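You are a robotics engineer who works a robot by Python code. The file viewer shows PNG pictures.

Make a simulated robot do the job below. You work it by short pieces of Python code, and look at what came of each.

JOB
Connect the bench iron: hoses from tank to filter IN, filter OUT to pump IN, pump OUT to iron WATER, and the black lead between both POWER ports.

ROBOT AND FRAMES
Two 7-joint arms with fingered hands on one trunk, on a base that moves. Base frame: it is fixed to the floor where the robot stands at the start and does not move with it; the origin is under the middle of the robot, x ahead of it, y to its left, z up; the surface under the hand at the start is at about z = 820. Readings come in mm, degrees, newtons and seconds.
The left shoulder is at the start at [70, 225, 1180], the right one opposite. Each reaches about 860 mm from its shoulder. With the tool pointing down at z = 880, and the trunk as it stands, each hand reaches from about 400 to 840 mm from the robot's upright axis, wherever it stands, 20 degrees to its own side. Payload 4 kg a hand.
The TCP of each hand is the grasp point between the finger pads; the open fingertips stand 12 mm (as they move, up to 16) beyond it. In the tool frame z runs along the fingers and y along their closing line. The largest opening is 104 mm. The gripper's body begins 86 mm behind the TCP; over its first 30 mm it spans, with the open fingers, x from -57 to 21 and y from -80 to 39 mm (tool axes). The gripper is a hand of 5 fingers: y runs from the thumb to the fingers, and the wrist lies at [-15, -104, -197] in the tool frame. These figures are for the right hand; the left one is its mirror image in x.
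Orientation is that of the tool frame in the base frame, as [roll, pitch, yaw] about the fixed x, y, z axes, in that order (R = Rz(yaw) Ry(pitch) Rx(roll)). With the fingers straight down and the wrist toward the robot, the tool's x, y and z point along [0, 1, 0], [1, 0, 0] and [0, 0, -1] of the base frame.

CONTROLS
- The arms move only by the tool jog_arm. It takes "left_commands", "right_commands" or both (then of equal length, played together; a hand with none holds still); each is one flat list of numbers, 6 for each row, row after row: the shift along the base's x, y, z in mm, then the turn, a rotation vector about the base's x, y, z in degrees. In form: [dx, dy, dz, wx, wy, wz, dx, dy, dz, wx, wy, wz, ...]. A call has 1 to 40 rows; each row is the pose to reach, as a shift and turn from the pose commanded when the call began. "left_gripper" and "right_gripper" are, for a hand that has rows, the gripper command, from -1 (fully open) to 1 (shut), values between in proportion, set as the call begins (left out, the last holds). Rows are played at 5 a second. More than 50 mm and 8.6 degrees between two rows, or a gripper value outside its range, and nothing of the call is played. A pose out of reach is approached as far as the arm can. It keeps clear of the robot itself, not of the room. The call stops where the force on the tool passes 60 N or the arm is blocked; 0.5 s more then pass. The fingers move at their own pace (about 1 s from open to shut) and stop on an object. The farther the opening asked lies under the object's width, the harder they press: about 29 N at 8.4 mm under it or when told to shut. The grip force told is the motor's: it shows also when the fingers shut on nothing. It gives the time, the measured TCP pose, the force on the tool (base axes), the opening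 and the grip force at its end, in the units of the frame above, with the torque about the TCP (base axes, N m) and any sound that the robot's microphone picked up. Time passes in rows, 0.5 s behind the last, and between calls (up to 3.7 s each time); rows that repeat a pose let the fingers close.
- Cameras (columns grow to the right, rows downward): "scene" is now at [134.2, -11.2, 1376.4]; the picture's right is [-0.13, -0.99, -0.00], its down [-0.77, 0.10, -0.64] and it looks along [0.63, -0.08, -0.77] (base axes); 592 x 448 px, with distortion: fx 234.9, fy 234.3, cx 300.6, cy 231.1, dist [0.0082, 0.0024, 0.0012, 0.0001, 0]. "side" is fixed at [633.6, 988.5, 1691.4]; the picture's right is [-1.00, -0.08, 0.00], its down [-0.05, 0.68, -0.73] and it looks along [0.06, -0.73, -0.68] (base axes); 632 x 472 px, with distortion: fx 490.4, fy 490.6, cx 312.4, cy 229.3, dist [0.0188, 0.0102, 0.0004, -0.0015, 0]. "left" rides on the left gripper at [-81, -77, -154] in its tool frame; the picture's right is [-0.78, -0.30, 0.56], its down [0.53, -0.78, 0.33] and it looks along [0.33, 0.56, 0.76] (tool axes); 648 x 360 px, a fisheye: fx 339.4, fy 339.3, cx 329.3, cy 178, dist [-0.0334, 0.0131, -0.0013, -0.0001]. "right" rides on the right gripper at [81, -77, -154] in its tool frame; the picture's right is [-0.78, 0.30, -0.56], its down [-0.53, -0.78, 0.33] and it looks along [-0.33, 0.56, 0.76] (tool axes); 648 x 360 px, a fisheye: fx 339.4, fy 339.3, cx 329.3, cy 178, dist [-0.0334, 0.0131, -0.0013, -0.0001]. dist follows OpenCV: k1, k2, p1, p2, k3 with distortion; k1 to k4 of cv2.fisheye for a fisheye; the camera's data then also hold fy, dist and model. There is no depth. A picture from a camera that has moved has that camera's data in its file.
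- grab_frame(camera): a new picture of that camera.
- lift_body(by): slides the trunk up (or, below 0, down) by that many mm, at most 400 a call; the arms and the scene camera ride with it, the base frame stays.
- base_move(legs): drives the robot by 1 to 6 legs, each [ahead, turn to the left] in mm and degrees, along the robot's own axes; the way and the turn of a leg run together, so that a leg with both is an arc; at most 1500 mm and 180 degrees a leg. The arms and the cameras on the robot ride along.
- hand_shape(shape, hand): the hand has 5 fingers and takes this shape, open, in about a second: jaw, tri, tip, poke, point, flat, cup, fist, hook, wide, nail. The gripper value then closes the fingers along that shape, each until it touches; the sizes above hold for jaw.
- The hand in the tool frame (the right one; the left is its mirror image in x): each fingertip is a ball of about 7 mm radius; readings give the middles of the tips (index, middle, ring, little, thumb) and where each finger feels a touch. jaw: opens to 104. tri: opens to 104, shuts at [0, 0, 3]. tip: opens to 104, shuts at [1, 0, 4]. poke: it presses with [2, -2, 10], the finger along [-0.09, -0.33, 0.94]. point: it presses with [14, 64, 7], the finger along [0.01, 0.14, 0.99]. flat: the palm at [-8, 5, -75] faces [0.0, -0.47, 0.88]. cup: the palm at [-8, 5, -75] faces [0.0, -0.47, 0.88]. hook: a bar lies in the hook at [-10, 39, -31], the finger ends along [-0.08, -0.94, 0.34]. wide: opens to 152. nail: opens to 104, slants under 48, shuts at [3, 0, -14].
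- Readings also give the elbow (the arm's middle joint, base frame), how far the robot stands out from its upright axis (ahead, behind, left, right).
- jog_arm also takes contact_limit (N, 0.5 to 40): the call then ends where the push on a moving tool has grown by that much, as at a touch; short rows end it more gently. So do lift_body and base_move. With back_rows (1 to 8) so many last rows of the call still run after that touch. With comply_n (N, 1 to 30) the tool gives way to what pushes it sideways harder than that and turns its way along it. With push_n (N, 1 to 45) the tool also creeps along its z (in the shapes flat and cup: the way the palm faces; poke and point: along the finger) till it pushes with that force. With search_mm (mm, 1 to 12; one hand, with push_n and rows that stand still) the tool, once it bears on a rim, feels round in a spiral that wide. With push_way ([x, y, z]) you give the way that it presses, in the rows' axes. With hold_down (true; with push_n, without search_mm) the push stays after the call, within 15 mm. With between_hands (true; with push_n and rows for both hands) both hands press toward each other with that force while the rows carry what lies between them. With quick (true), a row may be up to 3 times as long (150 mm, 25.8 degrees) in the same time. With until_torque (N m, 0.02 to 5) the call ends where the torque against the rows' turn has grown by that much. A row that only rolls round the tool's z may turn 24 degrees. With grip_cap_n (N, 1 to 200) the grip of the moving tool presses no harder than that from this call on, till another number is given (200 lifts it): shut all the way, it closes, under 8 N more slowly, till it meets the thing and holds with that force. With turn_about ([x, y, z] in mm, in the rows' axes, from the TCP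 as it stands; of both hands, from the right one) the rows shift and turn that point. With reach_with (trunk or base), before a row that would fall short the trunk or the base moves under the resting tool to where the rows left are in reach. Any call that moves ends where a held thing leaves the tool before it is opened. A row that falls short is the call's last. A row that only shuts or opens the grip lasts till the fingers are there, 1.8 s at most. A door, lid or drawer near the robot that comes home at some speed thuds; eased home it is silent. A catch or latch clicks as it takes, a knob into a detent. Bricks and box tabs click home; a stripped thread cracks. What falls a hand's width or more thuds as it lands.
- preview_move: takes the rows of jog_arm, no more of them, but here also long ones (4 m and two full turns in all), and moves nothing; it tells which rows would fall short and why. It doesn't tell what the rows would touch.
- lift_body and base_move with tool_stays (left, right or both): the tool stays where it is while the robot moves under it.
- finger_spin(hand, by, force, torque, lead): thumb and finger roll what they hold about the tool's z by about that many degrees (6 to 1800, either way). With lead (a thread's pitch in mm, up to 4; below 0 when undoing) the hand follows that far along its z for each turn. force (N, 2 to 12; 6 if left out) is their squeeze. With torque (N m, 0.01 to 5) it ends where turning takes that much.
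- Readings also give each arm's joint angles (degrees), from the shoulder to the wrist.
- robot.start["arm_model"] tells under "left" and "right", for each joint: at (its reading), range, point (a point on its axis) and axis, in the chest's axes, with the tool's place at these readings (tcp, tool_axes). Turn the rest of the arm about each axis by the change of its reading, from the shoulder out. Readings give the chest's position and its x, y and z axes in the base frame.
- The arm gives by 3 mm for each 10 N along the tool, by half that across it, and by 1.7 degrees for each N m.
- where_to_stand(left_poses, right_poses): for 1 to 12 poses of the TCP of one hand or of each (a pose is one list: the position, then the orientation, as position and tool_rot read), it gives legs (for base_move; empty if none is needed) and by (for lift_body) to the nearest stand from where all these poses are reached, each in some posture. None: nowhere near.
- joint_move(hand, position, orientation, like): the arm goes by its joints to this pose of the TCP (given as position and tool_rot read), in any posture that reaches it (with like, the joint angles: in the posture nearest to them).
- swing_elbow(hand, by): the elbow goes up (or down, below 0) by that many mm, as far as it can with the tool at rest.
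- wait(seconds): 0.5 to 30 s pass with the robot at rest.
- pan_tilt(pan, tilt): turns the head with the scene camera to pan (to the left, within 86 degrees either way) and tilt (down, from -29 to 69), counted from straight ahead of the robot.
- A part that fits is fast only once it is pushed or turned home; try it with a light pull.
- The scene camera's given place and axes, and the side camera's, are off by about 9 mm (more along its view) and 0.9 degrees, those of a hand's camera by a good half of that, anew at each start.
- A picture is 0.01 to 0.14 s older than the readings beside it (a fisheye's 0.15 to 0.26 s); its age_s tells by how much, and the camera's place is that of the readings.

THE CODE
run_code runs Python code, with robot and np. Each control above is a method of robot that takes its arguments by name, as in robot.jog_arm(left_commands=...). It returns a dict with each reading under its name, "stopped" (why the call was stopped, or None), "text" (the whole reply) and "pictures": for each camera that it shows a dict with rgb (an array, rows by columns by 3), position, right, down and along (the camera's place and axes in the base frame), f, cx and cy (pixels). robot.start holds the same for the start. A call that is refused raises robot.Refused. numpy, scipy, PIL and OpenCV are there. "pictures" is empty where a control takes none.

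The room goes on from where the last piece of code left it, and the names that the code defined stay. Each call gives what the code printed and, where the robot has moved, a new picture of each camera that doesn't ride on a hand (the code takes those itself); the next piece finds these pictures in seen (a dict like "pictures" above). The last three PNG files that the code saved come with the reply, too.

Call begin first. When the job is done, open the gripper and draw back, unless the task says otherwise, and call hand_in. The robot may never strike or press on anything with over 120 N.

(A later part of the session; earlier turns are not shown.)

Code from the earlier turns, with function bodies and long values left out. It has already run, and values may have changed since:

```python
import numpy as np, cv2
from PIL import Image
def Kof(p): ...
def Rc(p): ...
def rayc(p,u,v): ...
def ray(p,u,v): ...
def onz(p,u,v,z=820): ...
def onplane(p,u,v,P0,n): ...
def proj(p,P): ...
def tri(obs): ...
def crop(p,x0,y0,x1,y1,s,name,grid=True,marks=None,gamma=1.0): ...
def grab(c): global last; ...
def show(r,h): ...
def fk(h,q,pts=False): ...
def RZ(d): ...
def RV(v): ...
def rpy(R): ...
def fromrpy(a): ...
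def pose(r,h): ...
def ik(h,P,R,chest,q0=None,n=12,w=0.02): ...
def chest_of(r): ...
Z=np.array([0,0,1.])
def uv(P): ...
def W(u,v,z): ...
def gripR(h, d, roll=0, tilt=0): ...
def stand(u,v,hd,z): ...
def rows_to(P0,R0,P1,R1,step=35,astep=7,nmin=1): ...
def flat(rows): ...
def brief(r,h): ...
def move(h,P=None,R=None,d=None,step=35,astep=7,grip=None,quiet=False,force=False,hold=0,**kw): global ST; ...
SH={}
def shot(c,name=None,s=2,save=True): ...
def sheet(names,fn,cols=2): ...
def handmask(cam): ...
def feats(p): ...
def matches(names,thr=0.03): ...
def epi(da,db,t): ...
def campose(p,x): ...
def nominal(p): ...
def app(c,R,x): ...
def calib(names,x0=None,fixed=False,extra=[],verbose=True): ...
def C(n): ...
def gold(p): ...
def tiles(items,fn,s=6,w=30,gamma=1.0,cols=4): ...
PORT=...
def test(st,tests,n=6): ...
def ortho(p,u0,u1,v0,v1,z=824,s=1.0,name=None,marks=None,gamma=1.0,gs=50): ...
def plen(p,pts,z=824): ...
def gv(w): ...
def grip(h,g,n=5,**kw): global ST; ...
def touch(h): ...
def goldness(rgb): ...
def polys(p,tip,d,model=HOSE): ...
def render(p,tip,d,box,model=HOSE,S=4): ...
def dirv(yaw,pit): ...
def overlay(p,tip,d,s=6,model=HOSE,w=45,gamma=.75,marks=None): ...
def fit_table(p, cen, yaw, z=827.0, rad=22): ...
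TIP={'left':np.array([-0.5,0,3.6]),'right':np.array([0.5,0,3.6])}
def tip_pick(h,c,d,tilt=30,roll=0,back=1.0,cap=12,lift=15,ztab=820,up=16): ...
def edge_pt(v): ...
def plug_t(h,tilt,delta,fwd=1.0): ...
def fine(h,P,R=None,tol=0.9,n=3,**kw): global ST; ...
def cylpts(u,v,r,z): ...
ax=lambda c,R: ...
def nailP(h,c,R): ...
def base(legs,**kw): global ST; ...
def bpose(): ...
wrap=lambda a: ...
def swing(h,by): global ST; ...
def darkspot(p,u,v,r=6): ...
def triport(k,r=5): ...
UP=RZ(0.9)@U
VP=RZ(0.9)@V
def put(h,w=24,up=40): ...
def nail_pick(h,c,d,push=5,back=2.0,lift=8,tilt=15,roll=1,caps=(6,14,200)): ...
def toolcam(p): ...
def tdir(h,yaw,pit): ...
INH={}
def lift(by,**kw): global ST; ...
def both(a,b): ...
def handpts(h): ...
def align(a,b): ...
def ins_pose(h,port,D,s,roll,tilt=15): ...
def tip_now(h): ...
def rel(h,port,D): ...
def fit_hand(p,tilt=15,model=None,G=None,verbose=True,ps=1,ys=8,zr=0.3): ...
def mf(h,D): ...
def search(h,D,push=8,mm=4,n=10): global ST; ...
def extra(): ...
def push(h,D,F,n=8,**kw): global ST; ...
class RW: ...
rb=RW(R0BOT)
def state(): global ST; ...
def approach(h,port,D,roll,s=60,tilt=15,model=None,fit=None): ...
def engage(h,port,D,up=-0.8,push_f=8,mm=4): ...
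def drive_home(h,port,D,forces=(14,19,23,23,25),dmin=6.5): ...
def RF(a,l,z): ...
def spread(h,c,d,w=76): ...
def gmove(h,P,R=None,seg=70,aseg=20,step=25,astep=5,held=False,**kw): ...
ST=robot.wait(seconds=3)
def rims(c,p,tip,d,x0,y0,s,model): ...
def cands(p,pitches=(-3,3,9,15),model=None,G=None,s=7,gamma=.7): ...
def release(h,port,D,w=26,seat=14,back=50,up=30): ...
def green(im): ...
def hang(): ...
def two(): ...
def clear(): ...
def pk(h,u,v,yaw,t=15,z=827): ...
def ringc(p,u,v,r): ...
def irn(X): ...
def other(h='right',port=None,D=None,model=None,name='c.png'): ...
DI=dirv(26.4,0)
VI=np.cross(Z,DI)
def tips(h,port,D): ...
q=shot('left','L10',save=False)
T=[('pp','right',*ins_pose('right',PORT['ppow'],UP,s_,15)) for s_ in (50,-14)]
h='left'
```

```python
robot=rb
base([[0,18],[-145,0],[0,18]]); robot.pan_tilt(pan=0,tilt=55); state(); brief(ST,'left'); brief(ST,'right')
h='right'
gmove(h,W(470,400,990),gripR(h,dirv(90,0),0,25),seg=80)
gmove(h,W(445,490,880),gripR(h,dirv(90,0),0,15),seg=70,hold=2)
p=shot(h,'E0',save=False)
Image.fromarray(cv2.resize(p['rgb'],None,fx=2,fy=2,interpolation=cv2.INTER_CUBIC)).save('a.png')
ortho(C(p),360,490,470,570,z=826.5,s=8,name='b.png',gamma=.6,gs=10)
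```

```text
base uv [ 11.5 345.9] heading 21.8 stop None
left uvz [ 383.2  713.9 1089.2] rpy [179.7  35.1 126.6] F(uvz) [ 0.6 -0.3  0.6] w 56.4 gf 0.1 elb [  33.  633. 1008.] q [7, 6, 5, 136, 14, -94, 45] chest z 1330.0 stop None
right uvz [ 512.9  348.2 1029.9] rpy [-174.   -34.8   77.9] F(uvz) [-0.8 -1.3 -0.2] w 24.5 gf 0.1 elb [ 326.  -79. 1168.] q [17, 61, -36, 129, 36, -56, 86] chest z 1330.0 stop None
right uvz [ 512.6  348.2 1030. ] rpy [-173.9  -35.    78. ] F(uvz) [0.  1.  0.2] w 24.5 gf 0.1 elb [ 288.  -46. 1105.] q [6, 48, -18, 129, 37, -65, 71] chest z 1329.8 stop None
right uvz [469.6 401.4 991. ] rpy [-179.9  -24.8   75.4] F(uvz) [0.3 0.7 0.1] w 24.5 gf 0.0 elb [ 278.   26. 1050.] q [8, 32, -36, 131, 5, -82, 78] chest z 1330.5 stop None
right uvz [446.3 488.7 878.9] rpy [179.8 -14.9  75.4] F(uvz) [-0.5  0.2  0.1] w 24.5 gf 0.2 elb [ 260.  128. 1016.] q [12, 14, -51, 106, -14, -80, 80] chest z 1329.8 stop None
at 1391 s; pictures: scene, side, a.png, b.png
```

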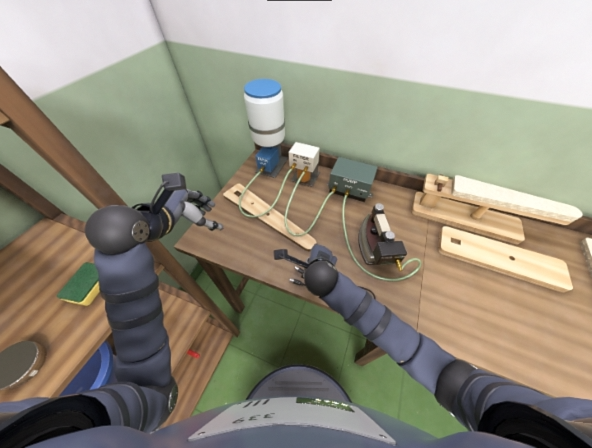

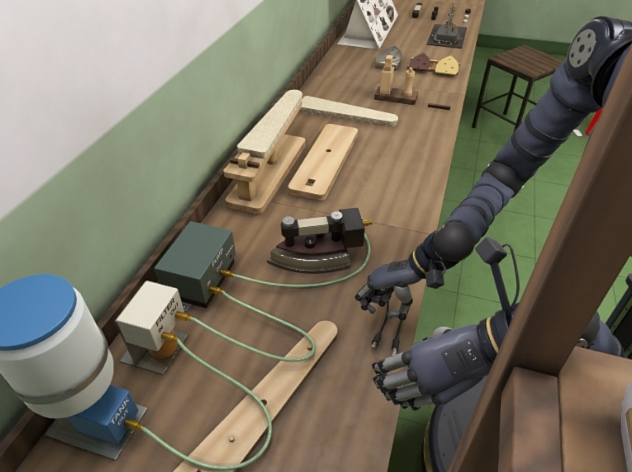

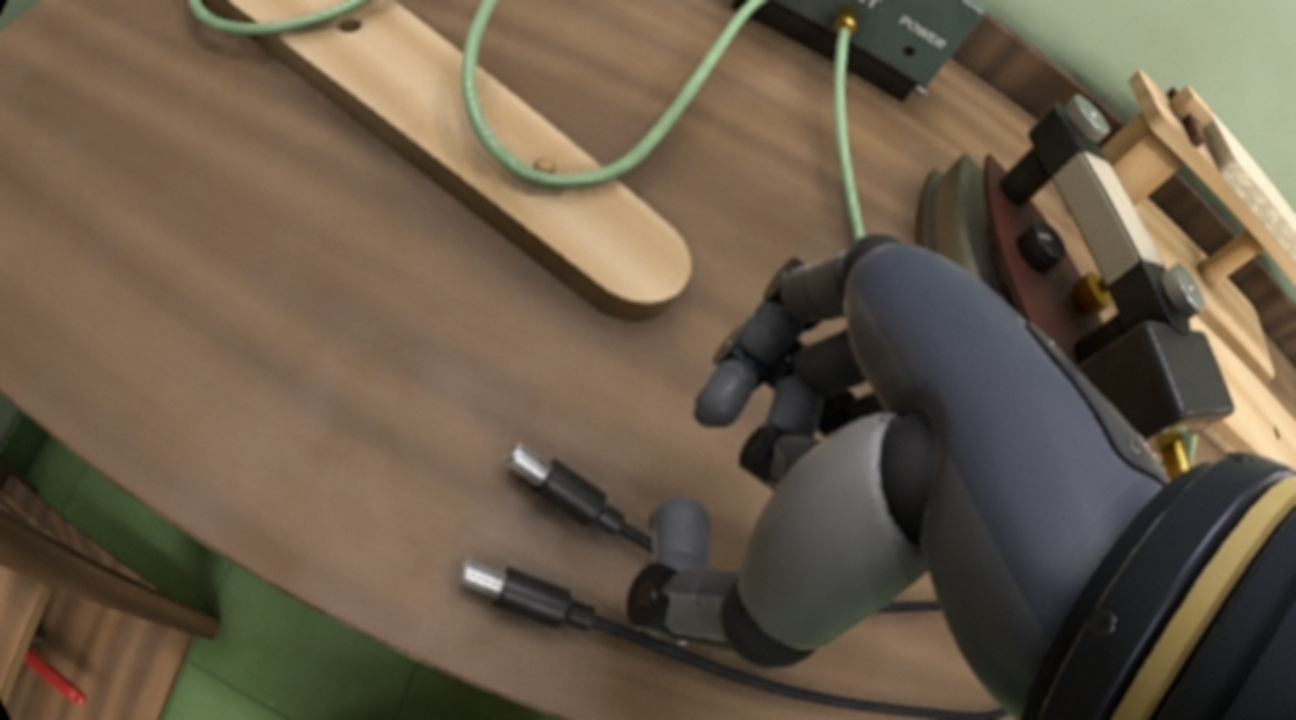

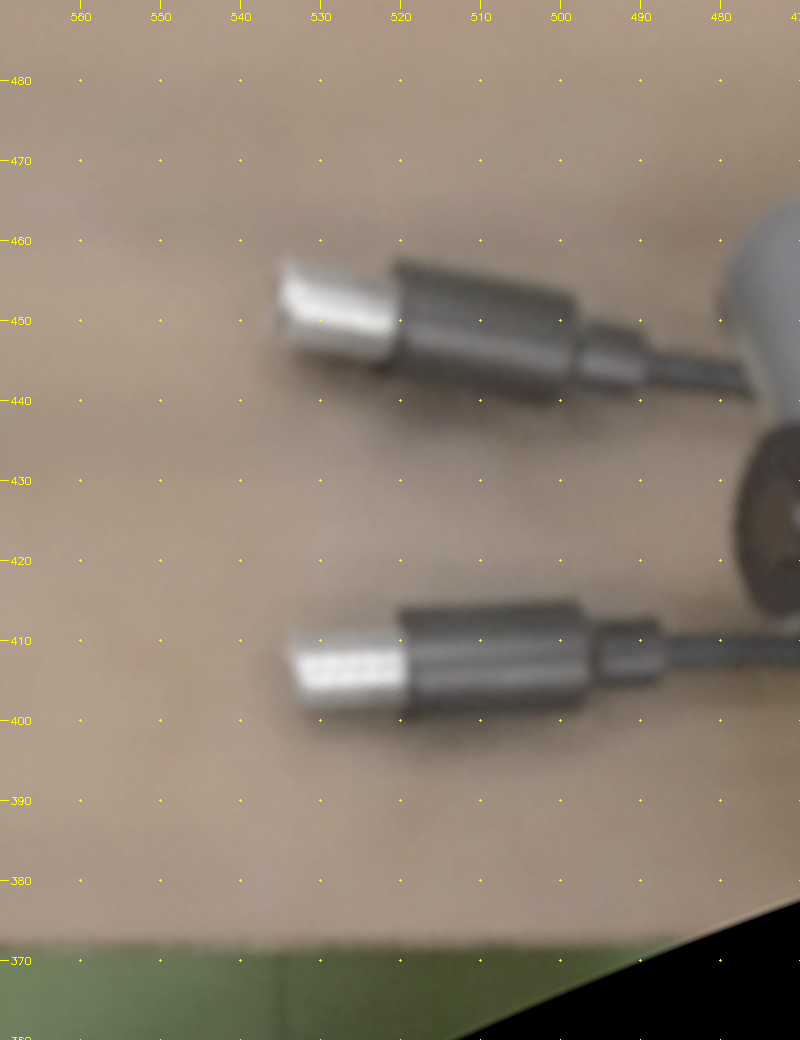

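```python
robot=rb
h='right'
LEAD=[(0,14,5.0),(14,36.3,6.9),(36.3,45,4.3)]
c=W(407.6,508.3,827); d=dirv(92.5,0)
Image.fromarray(overlay(C('E0'),c+25.2*d,d,s=8,model=LEAD,gamma=.6)).save('a.png')
move(h,d=[0,0,20],quiet=True)
robot.hand_shape(shape='tip',hand=h); state(); grip(h,gv(25),n=6,grip_cap_n=200)
Rg=gripR(h,d); P=c-Rg@TIP[h]
gmove(h,P+[0,0,45],Rg)
move(h,P+[0,0,18],Rg,hold=1,step=10); fine(h,P+[0,0,18],Rg,tol=1.3)
move(h,d=[0,0,-22],step=3,contact_limit=2.5); touch(h)
move(h,d=[0,0,1.5],step=2,quiet=True)
for ww in (40,54,66,78,88): grip(h,gv(ww),n=3)
move(h,d=[0,0,45],step=8,contact_limit=5)
robot.hand_shape(shape='nail',hand=h); state(); grip(h,gv(24),n=6)
move(h,W(412,488,862),gripR(h,d,0,15),hold=2)
p=shot(h,'E1',save=False)
ortho(C(p),360,510,450,570,z=826.8,s=6,name='b.png',gamma=.6,gs=10)
```

```text
right uvz [447.4 488.6 899.4] rpy [179.9 -14.9  75.4] F(uvz) [-1.4  0.5  0.2] w 26.1 gf 0.0 elb [ 265.  131. 1020.] q [13, 14, -50, 109, -13, -83, 79] chest z 1329.8 stop None
  tips [[0.0, 18.9, 3.5], [-8.7, -5.1, -47.1]] [-0.2, -20.2, 2.7] touch None
right uvz [406.6 508.5 874.1] rpy [-179.9   -0.1   77.8] F(uvz) [0.5 0.6 0.3] w 26.1 gf 0.1 elb [ 260.  188. 1017.] q [16, 5, -58, 100, -20, -95, 74] chest z 1330.5 stop None
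right uvz [405.4 507.6 850.1] rpy [-179.8   -0.2   77.8] F(uvz) [-0.2  0.3  0.5] w 26.1 gf 0.0 elb [ 259.  184. 1015.] q [16, 6, -59, 97, -20, -92, 76] chest z 1331.1 stop None
  fine 2 err [1.3 1.5 0.7]
right uvz [408.5 508.1 831.9] rpy [-179.9    0.    77.9] F(uvz) [ 0.4 -0.5  1.2] w 26.1 gf 0.1 elb [ 255.  185. 1016.] q [15, 5, -59, 93, -20, -89, 78] chest z 1331.0 stop stopped in row 8 (right hand): the force on the tool changed by as much as was asked; the commanded pose now lies on the row's line, as far along as the tool got
  tips [0.0, 18.9, 3.5] [-0.2, -20.2, 2.7] touch [[2.9, 21.3, 12.3], None, None, None, None]
right uvz [408.6 508.6 834.2] rpy [-179.9    0.    77.9] F(uvz) [ 0.3  0.1 -0.6] w 40.4 gf 0.1 elb [ 255.  185. 1016.] q [15, 5, -59, 94, -20, -89, 77] chest z 1331.1 stop None
  tips [[-0.1, 27.8, 4.2], [-8.7, -5.1, -47.1]] [-0.8, -28.1, 2.6] touch None
right uvz [408.6 508.5 834.1] rpy [-179.8    0.    77.9] F(uvz) [0.7 0.3 0.1] w 52.1 gf 0.1 elb [ 255.  185. 1016.] q [15, 5, -59, 94, -20, -89, 77] chest z 1331.1 stop None
  tips [[0.0, 33.2, 4.0], [-8.7, -5.1, -47.1]] [0.3, -35.5, 3.3] touch None
right uvz [408.6 508.5 834.2] rpy [-179.8    0.    77.9] F(uvz) [-0.2  0.3 -1.4] w 62.6 gf 0.2 elb [ 255.  185. 1016.] q [15, 5, -59, 94, -20, -89, 77] chest z 1331.1 stop None
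  tips [[-0.2, 40.0, 3.8], [-8.7, -5.1, -47.1]] [0.1, -41.4, 3.0] touch None
right uvz [408.6 508.5 834.1] rpy [-179.8    0.    77.9] F(uvz) [-0.3  0.4 -0.2] w 74.5 gf 0.2 elb [ 255.  185. 1016.] q [15, 5, -59, 94, -20, -89, 77] chest z 1331.1 stop None
  tips [[-0.3, 45.8, 4.3], [-8.7, -5.1, -47.1]] [-0.9, -46.4, 3.1] touch None
right uvz [408.6 508.5 834.1] rpy [-179.8    0.    77.9] F(uvz) [-0.8 -0.5  0.6] w 86.3 gf 0.0 elb [ 255.  185. 1016.] q [15, 5, -59, 94, -20, -89, 77] chest z 1331.1 stop None
  tips [[0.2, 51.0, 3.3], [-8.7, -5.1, -47.1]] [0.2, -52.0, 2.9] touch None
right uvz [408.6 509.8 880. ] rpy [-179.8    0.    77.9] F(uvz) [-0.7 -0.3  0.2] w 86.4 gf 0.0 elb [ 257.  188. 1014.] q [16, 5, -58, 100, -20, -96, 73] chest z 1331.1 stop None
right uvz [408.6 509.5 879.7] rpy [-179.8    0.    77.9] F(uvz) [ 0.7 -0.1 -0.1] w 24.4 gf 0.1 elb [ 257.  188. 1014.] q [16, 5, -58, 100, -20, -96, 73] chest z 1331.1 stop None
  tips [[2.6, 20.2, -13.5], [-8.7, -5.1, -47.1]] [2.2, -20.3, -15.5] touch None
right uvz [411.4 488.6 860.6] rpy [179.9 -15.3  77.9] F(uvz) [-0.3 -0.5 -0.4] w 24.4 gf 0.0 elb [ 241.  116. 1015.] q [9, 16, -54, 108, -17, -78, 82] chest z 1331.4 stop None
at 1417 s; pictures: scene, side, a.png, b.png
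```

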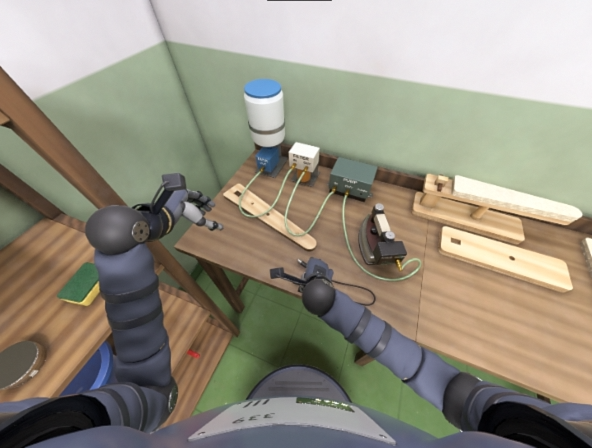

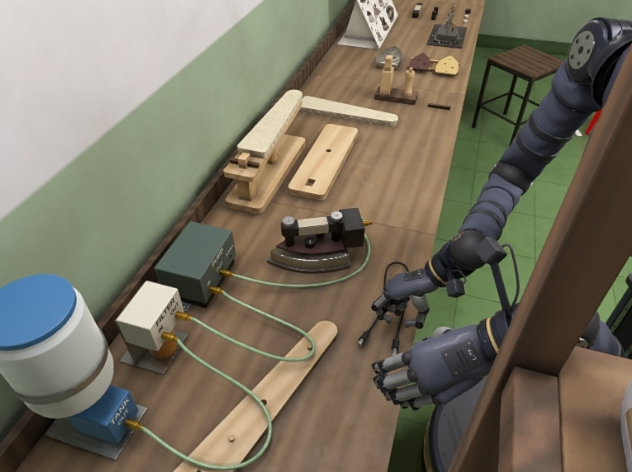

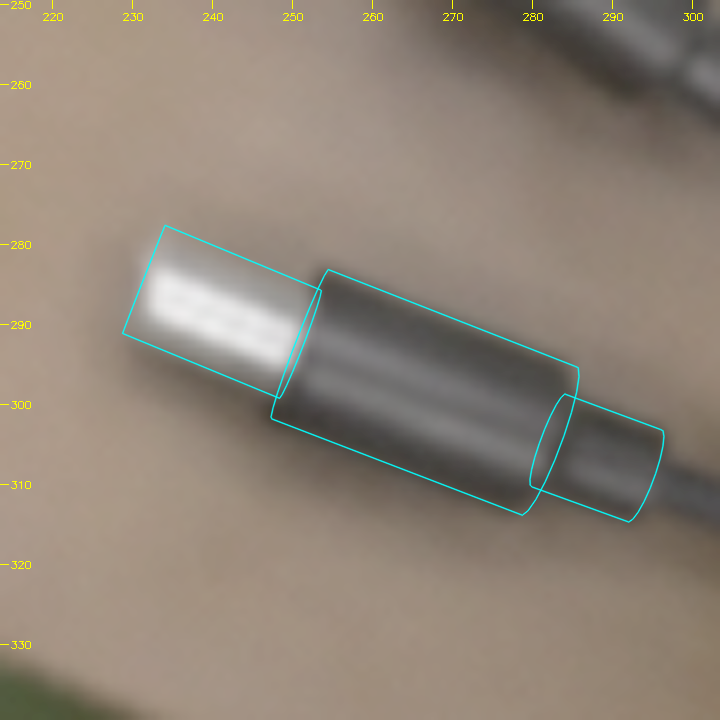

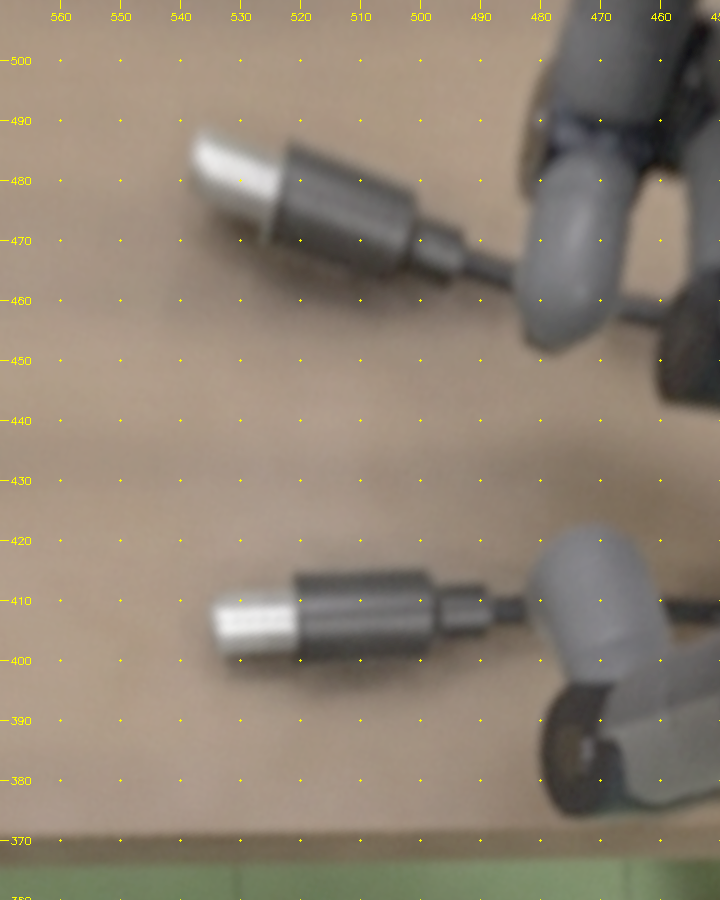

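```python
robot=rb
h='right'
c=W(407.5,509.5,827); d=dirv(92,0)
ok=nail_pick(h,c,d,back=4.0); print(ok)
p=shot(h,'I0',save=False)
def lead_ov(p,x=(6.6,-2.5,-14.2),yaw=-4.5,pitch=15,s=8,gamma=.55):
    hh=p['cam']; d=tdir(hh,yaw,pitch); tip=np.array(x)+25.2*d; INH[hh]=(tip,d); print('tip',tip)
    return overlay(toolcam(p),tip,d,s=s,model=LEAD,gamma=gamma)
Image.fromarray(lead_ov(p)).save('b.png')
```

```text
right uvz [409.2 505.3 826.8] rpy [178.9 -15.   77.8] F(uvz) [-0.3  0.2  0.2] w 24.4 gf 0.1 elb [ 236.  133. 1010.] q [9, 12, -56, 99, -21, -73, 85] chest z 1331.4 stop None
  fine 1 err [-0.5  0.5  0.3]
right uvz [408.3 508.4 813.6] rpy [179.  -15.   77.7] F(uvz) [ 0.5 -0.3  0.9] w 24.4 gf 0.0 elb [ 230.  135. 1009.] q [8, 12, -56, 97, -22, -71, 86] chest z 1331.4 stop stopped in row 6 (right hand): the force on the tool changed by as much as was asked; the commanded pose now lies on the row's line, as far along as the tool got
  tips [2.6, 20.2, -13.5] [2.6, -21.1, -14.8] touch [None, None, None, None, [-1.7, -23.0, -6.5]]
  ball centres at [407.4 507.4 828.3]
right uvz [408.5 507.6 813. ] rpy [178.8 -15.   77.8] F(uvz) [-1.  -1.   3.9] w 10.5 gf 5.8 elb [ 230.  139. 1010.] q [8, 11, -56, 96, -22, -70, 86] chest z 1330.3 stop None
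  tips [[3.2, 11.2, -13.7], [-8.7, -2.1, -58.9]] [2.7, -12.9, -16.0] touch [[2.5, 8.3, -12.8], None, None, None, [2.1, -9.8, -13.8]]
right uvz [408.5 507.6 812.7] rpy [178.8 -15.   77.8] F(uvz) [-1.2 -0.3  4.8] w 10.0 gf 13.3 elb [ 230.  139. 1010.] q [8, 11, -56, 96, -22, -70, 86] chest z 1330.3 stop None
  tips [[3.7, 10.4, -14.4], [-9.0, -1.5, -57.9]] [2.7, -12.9, -16.0] touch [[2.1, 6.6, -13.8], None, None, None, [2.2, -9.0, -15.1]]
right uvz [408.4 508.1 812.8] rpy [179.  -14.9  77.7] F(uvz) [-0.5  0.1  5. ] w 8.5 gf 28.9 elb [ 230.  139. 1010.] q [8, 11, -56, 96, -22, -70, 86] chest z 1330.3 stop None
  tips [[3.3, 10.1, -14.0], [-9.0, -1.5, -57.9]] [2.7, -12.9, -16.0] touch [[3.0, 7.0, -13.6], None, None, None, [3.1, -8.8, -14.5]]
right uvz [408.7 507.2 817.9] rpy [179.  -14.8  77.7] F(uvz) [-1.2 -0.1 -0.4] w 7.9 gf 29.1 elb [ 231.  132. 1010.] q [8, 12, -55, 97, -22, -71, 86] chest z 1330.3 stop None
  tips [3.3, 10.1, -14.0] [0.8, -12.8, -17.0] touch [[3.7, 6.7, -13.7], None, None, None, [3.7, -7.3, -15.1]]
True
tip [30.9 -4.4 -7.7]
at 1428 s; pictures: scene, side, a.png, b.png
```

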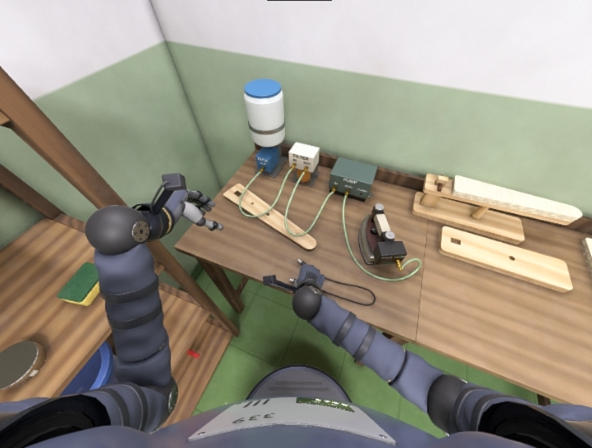

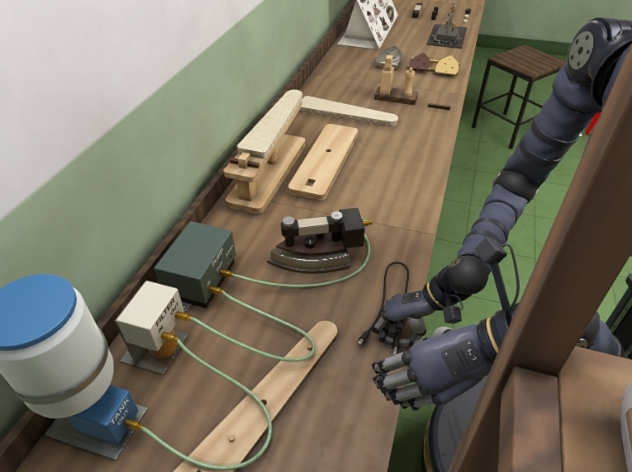

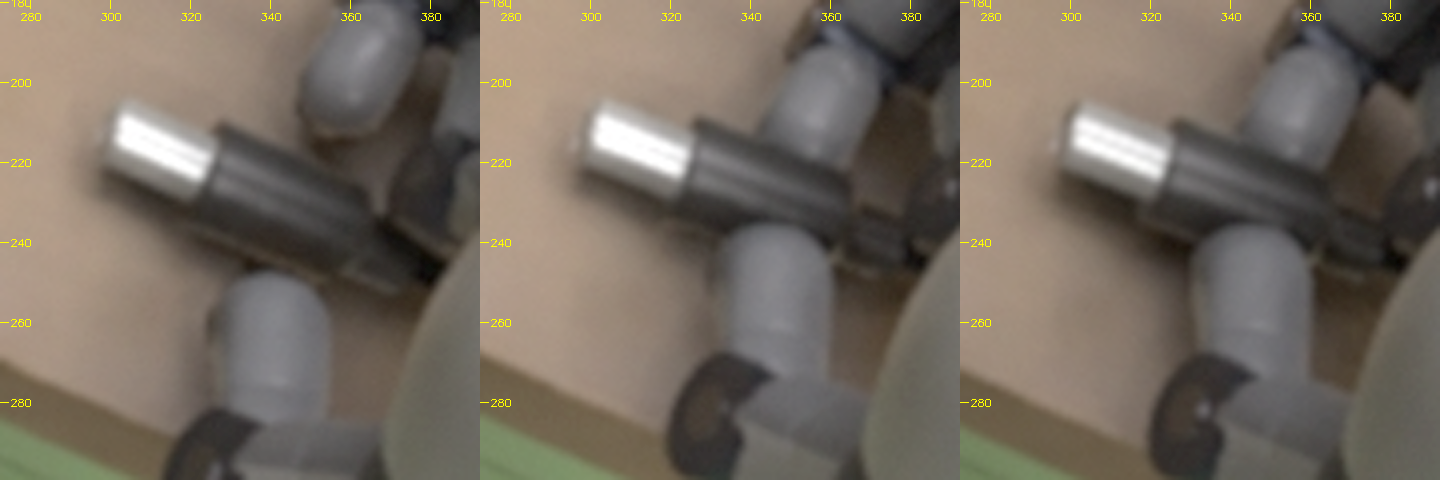

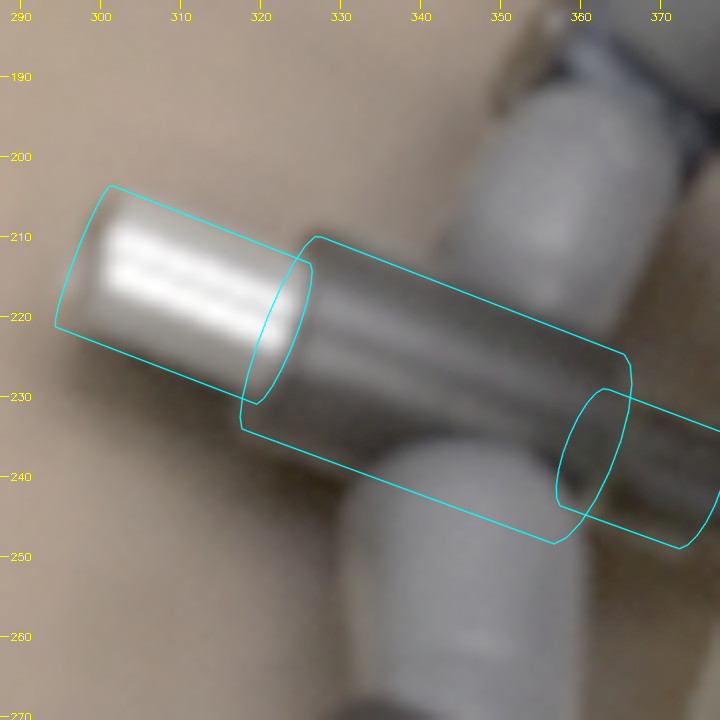

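```python
robot=rb
h='right'
for s_ in (45,-14):
    P,R=ins_pose('right',PORT['ppow'],UP,s_,15)
    o=ik('right',P,R,stand(136,396,22,1320),q0=[50,4,-45,63,20,-106,150])[0]; print(s_,np.round(o[0]),round(o[1]),round(o[2]),uv(o[3]))
gmove(h,W(425,490,900),gripR(h,dirv(88,0),0,15),step=12,held=True)
gmove(h,W(490,440,990),gripR(h,dirv(65,0),5,22),step=15,held=True)
gmove(h,W(570,420,990),gripR(h,dirv(35,0),15,25),step=15,held=True)
p=shot(h,'I0',save=False); Image.fromarray(lead_ov(p)).save('b.png')
sd=shot('side',save=False); crop(sd,260,200,460,380,5,'a.png',gamma=.8)
```

```text
45 [  39.   16.  -47.   69.   16. -103.  154.] 0 12 [ 509.7  223.3 1077.8]
-14 [ 47.  12. -47.  51.  16. -95. 148.] 0 20 [ 534.4  257.6 1107.6]
right uvz [424.8 490.8 899. ] rpy [-179.8  -14.8   73.5] F(uvz) [-0.2  0.3  1.1] w 7.6 gf 28.7 elb [ 245.  138. 1012.] q [10, 12, -51, 111, -17, -86, 80] chest z 1331.1 stop None
right uvz [489.6 438.4 989.6] rpy [-174.6  -22.    48.2] F(uvz) [-0.2  0.8 -0.6] w 7.7 gf 29.1 elb [ 261.  155. 1015.] q [13, 10, -36, 120, -15, -102, 86] chest z 1331.1 stop None
right uvz [568.4 419.6 990.2] rpy [-163.6  -24.    13.4] F(uvz) [0.1 0.5 0.3] w 7.7 gf 28.5 elb [ 281.  215. 1022.] q [20, 1, -23, 106, -19, -107, 102] chest z 1330.9 stop None
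tip [30.9 -4.4 -7.7]
at 1438 s; pictures: scene, side, b.png, a.png
```

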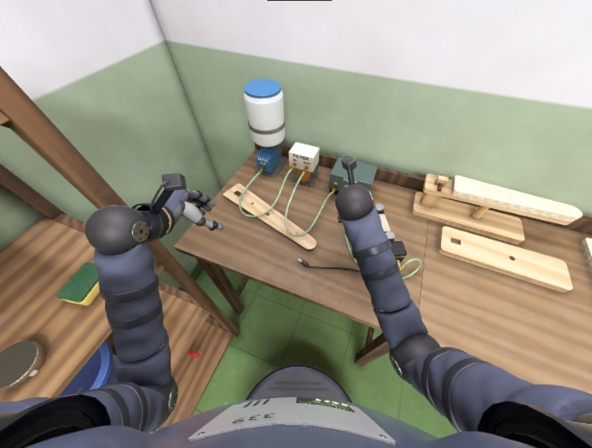

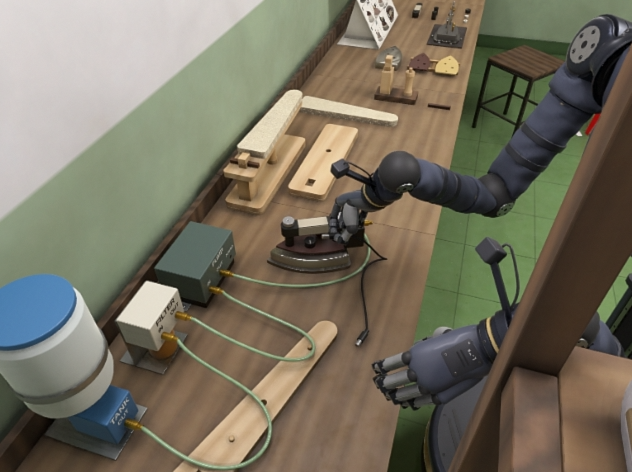

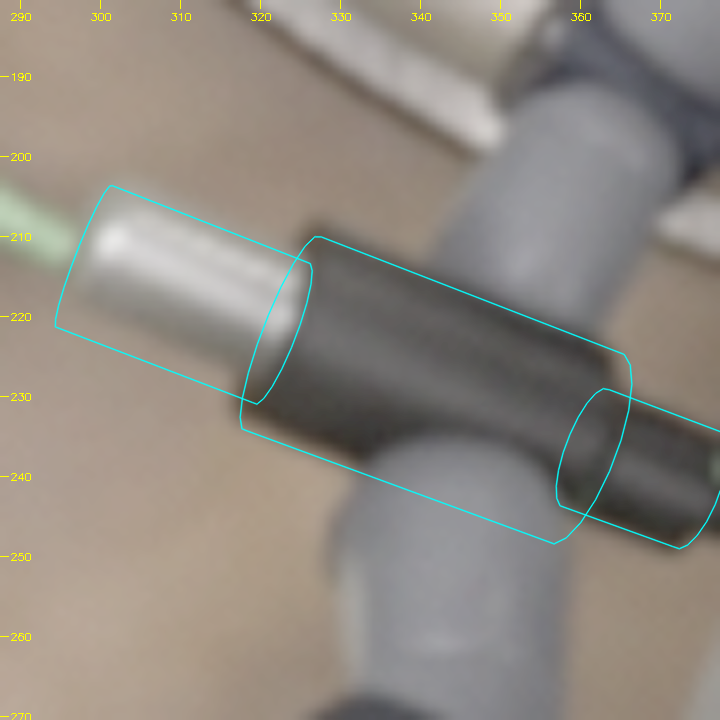

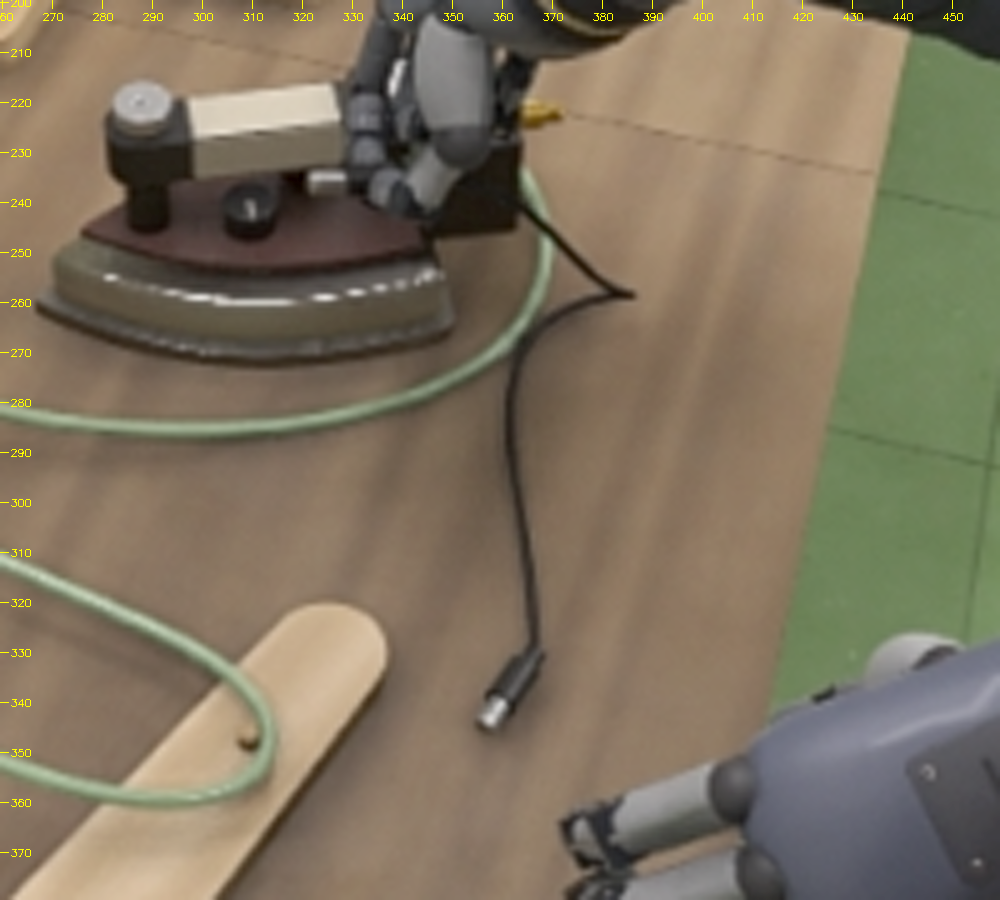

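```python
robot=rb
h='right'
base([[135,0]]); brief(ST,h); brief(ST,'left')
sd=shot('side',save=False); a=crop(sd,220,200,420,380,5,None,gamma=.8)
gmove(h,W(725,450,930),gripR(h,dirv(15,0),12,25),step=12,held=True,hold=1)
p=shot(h,'I1',save=False); Image.fromarray(lead_ov(p)).save('b.png')
crop(p,100,60,420,340,4,'c.png',marks=proj(C(p),[PORT['ppow'],PORT['pout']]),gamma=.7)
sd=shot('side',save=False); Image.fromarray(np.hstack([a,crop(sd,220,200,420,380,5,None,gamma=.8)])).save('a.png')
```

```text
base uv [136.1 393.8] heading 21.9 stop None
right uvz [696.1 472.1 992.8] rpy [-163.4  -24.    13.7] F(uvz) [-0.8 -0.5 -0.4] w 7.7 gf 28.8 elb [ 409.  264. 1028.] q [20, 1, -23, 106, -19, -107, 102] chest z 1329.7 stop None
left uvz [ 509.3  764.8 1091. ] rpy [179.5  35.1 126.5] F(uvz) [ 0.2  0.1 -0.1] w 56.4 gf 0.1 elb [ 161.  684. 1006.] q [7, 6, 6, 136, 14, -94, 45] chest z 1329.7 stop None
right uvz [724.5 450.6 927.8] rpy [-166.9  -24.7   -5. ] F(uvz) [-1.  0.  0.] w 7.7 gf 29.2 elb [ 410.  273. 1026.] q [21, 0, -24, 92, -26, -104, 122] chest z 1330.9 stop None
tip [30.9 -4.4 -7.7]
at 1443 s; pictures: scene, side, b.png, c.png, a.png
```

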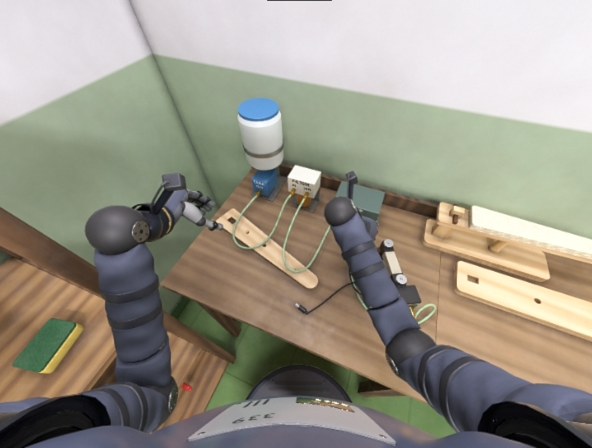

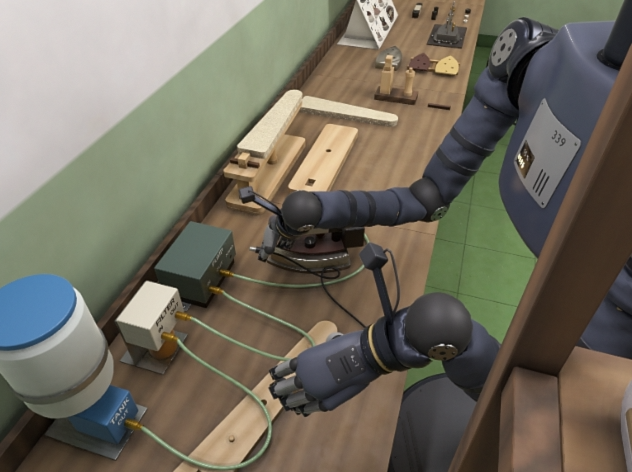

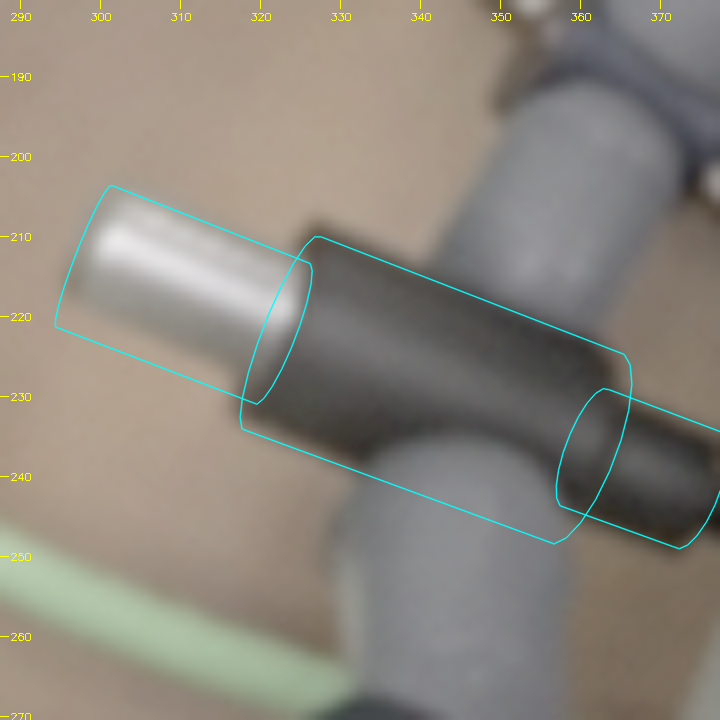

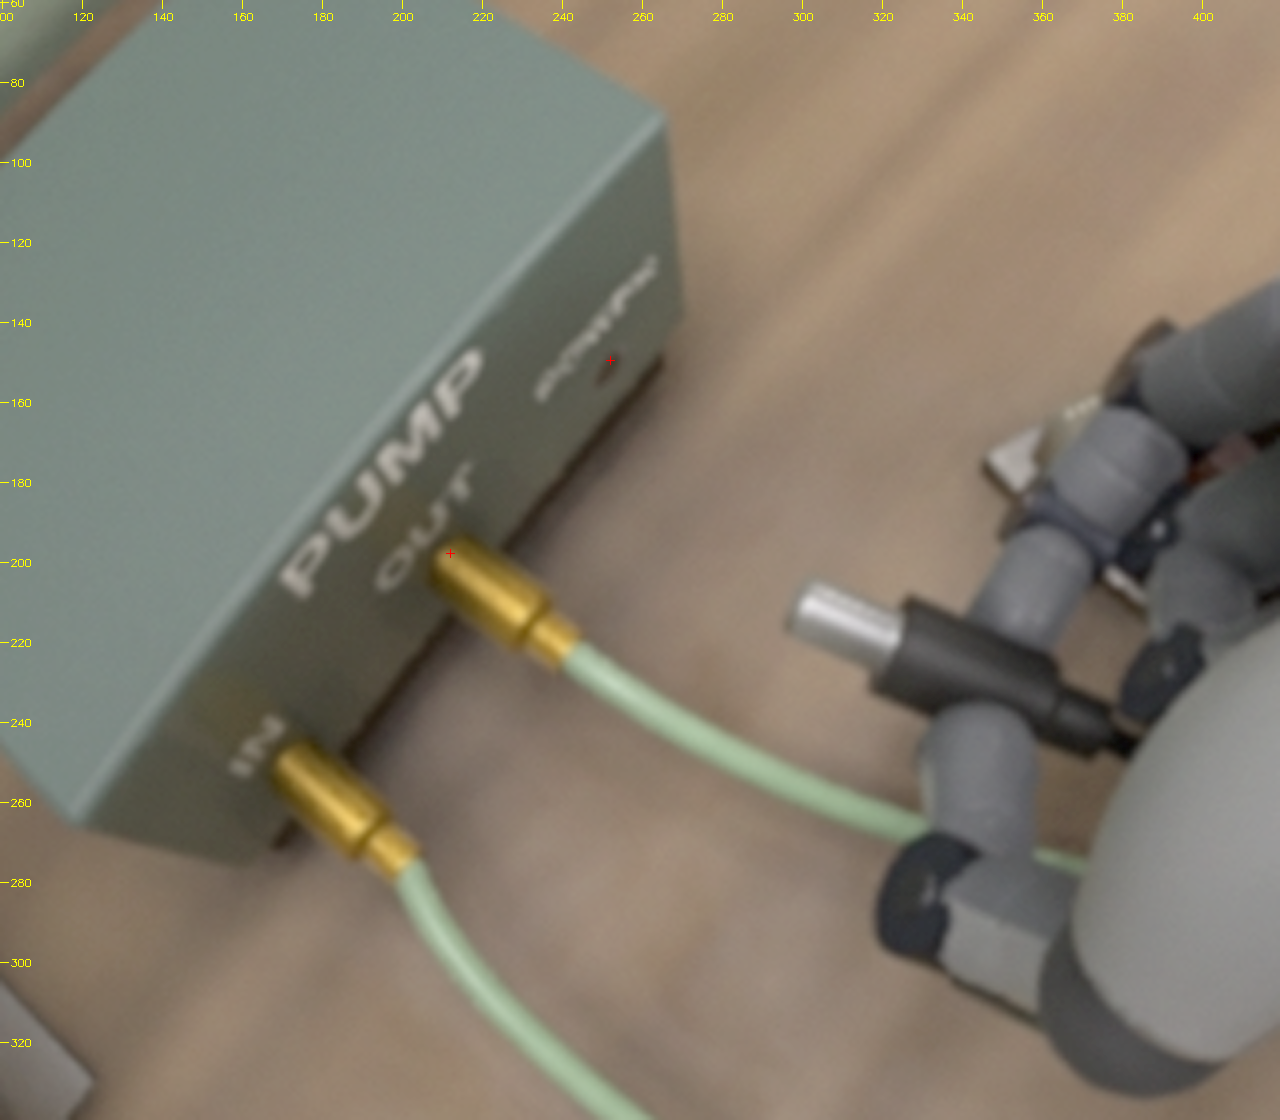

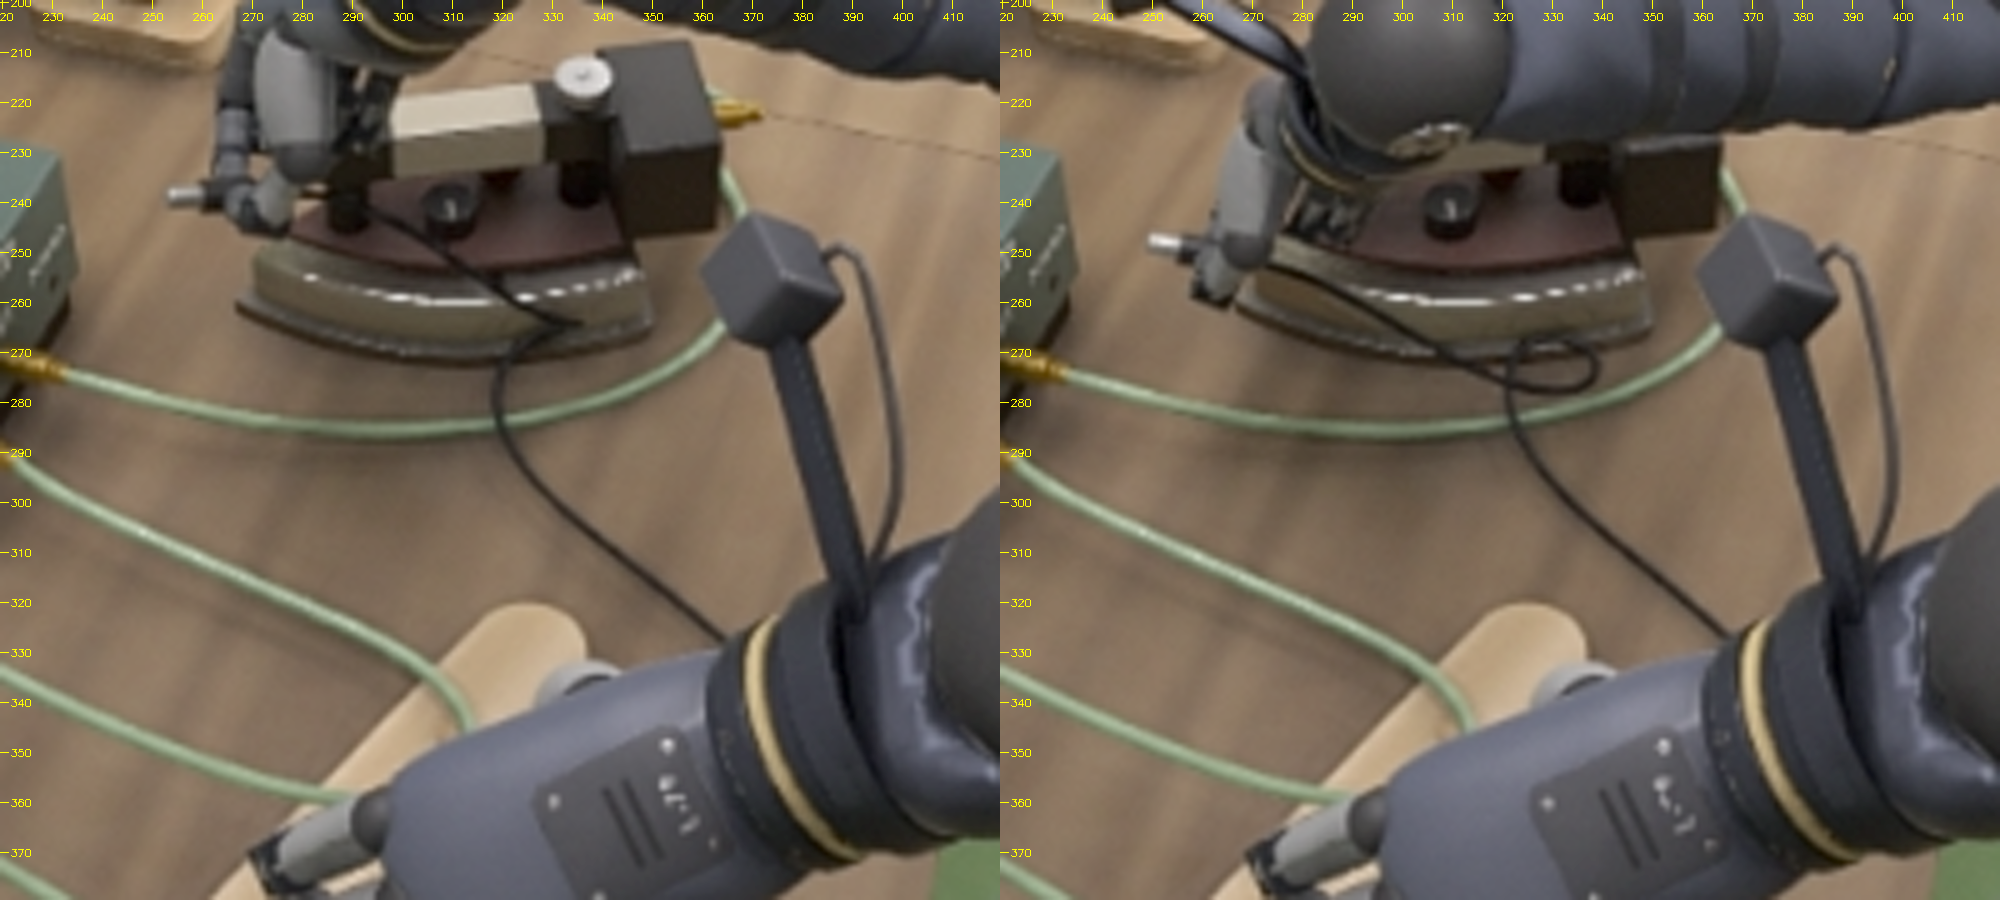

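```python
robot=rb
h='right'
lead_ov(SH['I1'],x=(6.7,-2.2,-14.2),yaw=-4)
port=PORT['ppow']+1.3*VP; port[2]=866.9; print(uv(port))
P,R=ins_pose(h,port,UP,8,12)
gmove(h,P+40*Z+8*VP,R,step=10,held=True,contact_limit=5)
move(h,P+18*Z+3*VP,R,step=5,contact_limit=4)
if not ST['stopped']: move(h,P,R,step=4,contact_limit=4)
touch(h); rel(h,port,UP)
p=shot(h,'I2',save=False); Image.fromarray(lead_ov(p,x=(6.7,-2.2,-14.2),yaw=-4)).save('b.png')
Image.fromarray(cv2.resize(p['rgb'],None,fx=2,fy=2,interpolation=cv2.INTER_CUBIC)).save('c.png')
sd=shot('side',save=False); crop(sd,200,190,340,310,8,'a.png',gamma=.8)
```

```text
tip [31.  -3.9 -7.7]
[823.  418.9 866.9]
right uvz [787.4 427.8 891. ] rpy [-167.6  -14.2  -20.7] F(uvz) [0.1 1.6 0.1] w 8.3 gf 29.4 elb [ 479.  305. 1079.] q [37, -1, -18, 62, -18, -104, 132] chest z 1330.9 stop None
right uvz [786.4 424.3 871.1] rpy [-167.7  -13.7  -20.5] F(uvz) [ 0.   0.3 -0.6] w 8.3 gf 28.4 elb [ 480.  306. 1078.] q [36, -1, -18, 59, -18, -101, 133] chest z 1330.9 stop None
right uvz [788.2 418.1 849.8] rpy [-167.7  -13.7  -20.5] F(uvz) [0.1 0.1 0.2] w 8.3 gf 28.8 elb [ 478.  303. 1074.] q [36, -1, -17, 56, -18, -97, 134] chest z 1330.9 stop None
  tips [3.6, 10.2, -13.7] [2.1, -13.3, -15.3] touch [[3.4, 5.5, -13.4], None, None, None, [3.6, -9.3, -15.2]]
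  tip rel port: depth -6.7 left -1.4 up -1.7 | dir left 0.1 up -0.2 deg
tip [31.  -3.9 -7.7]
at 1451 s; pictures: scene, side, b.png, c.png, a.png
```

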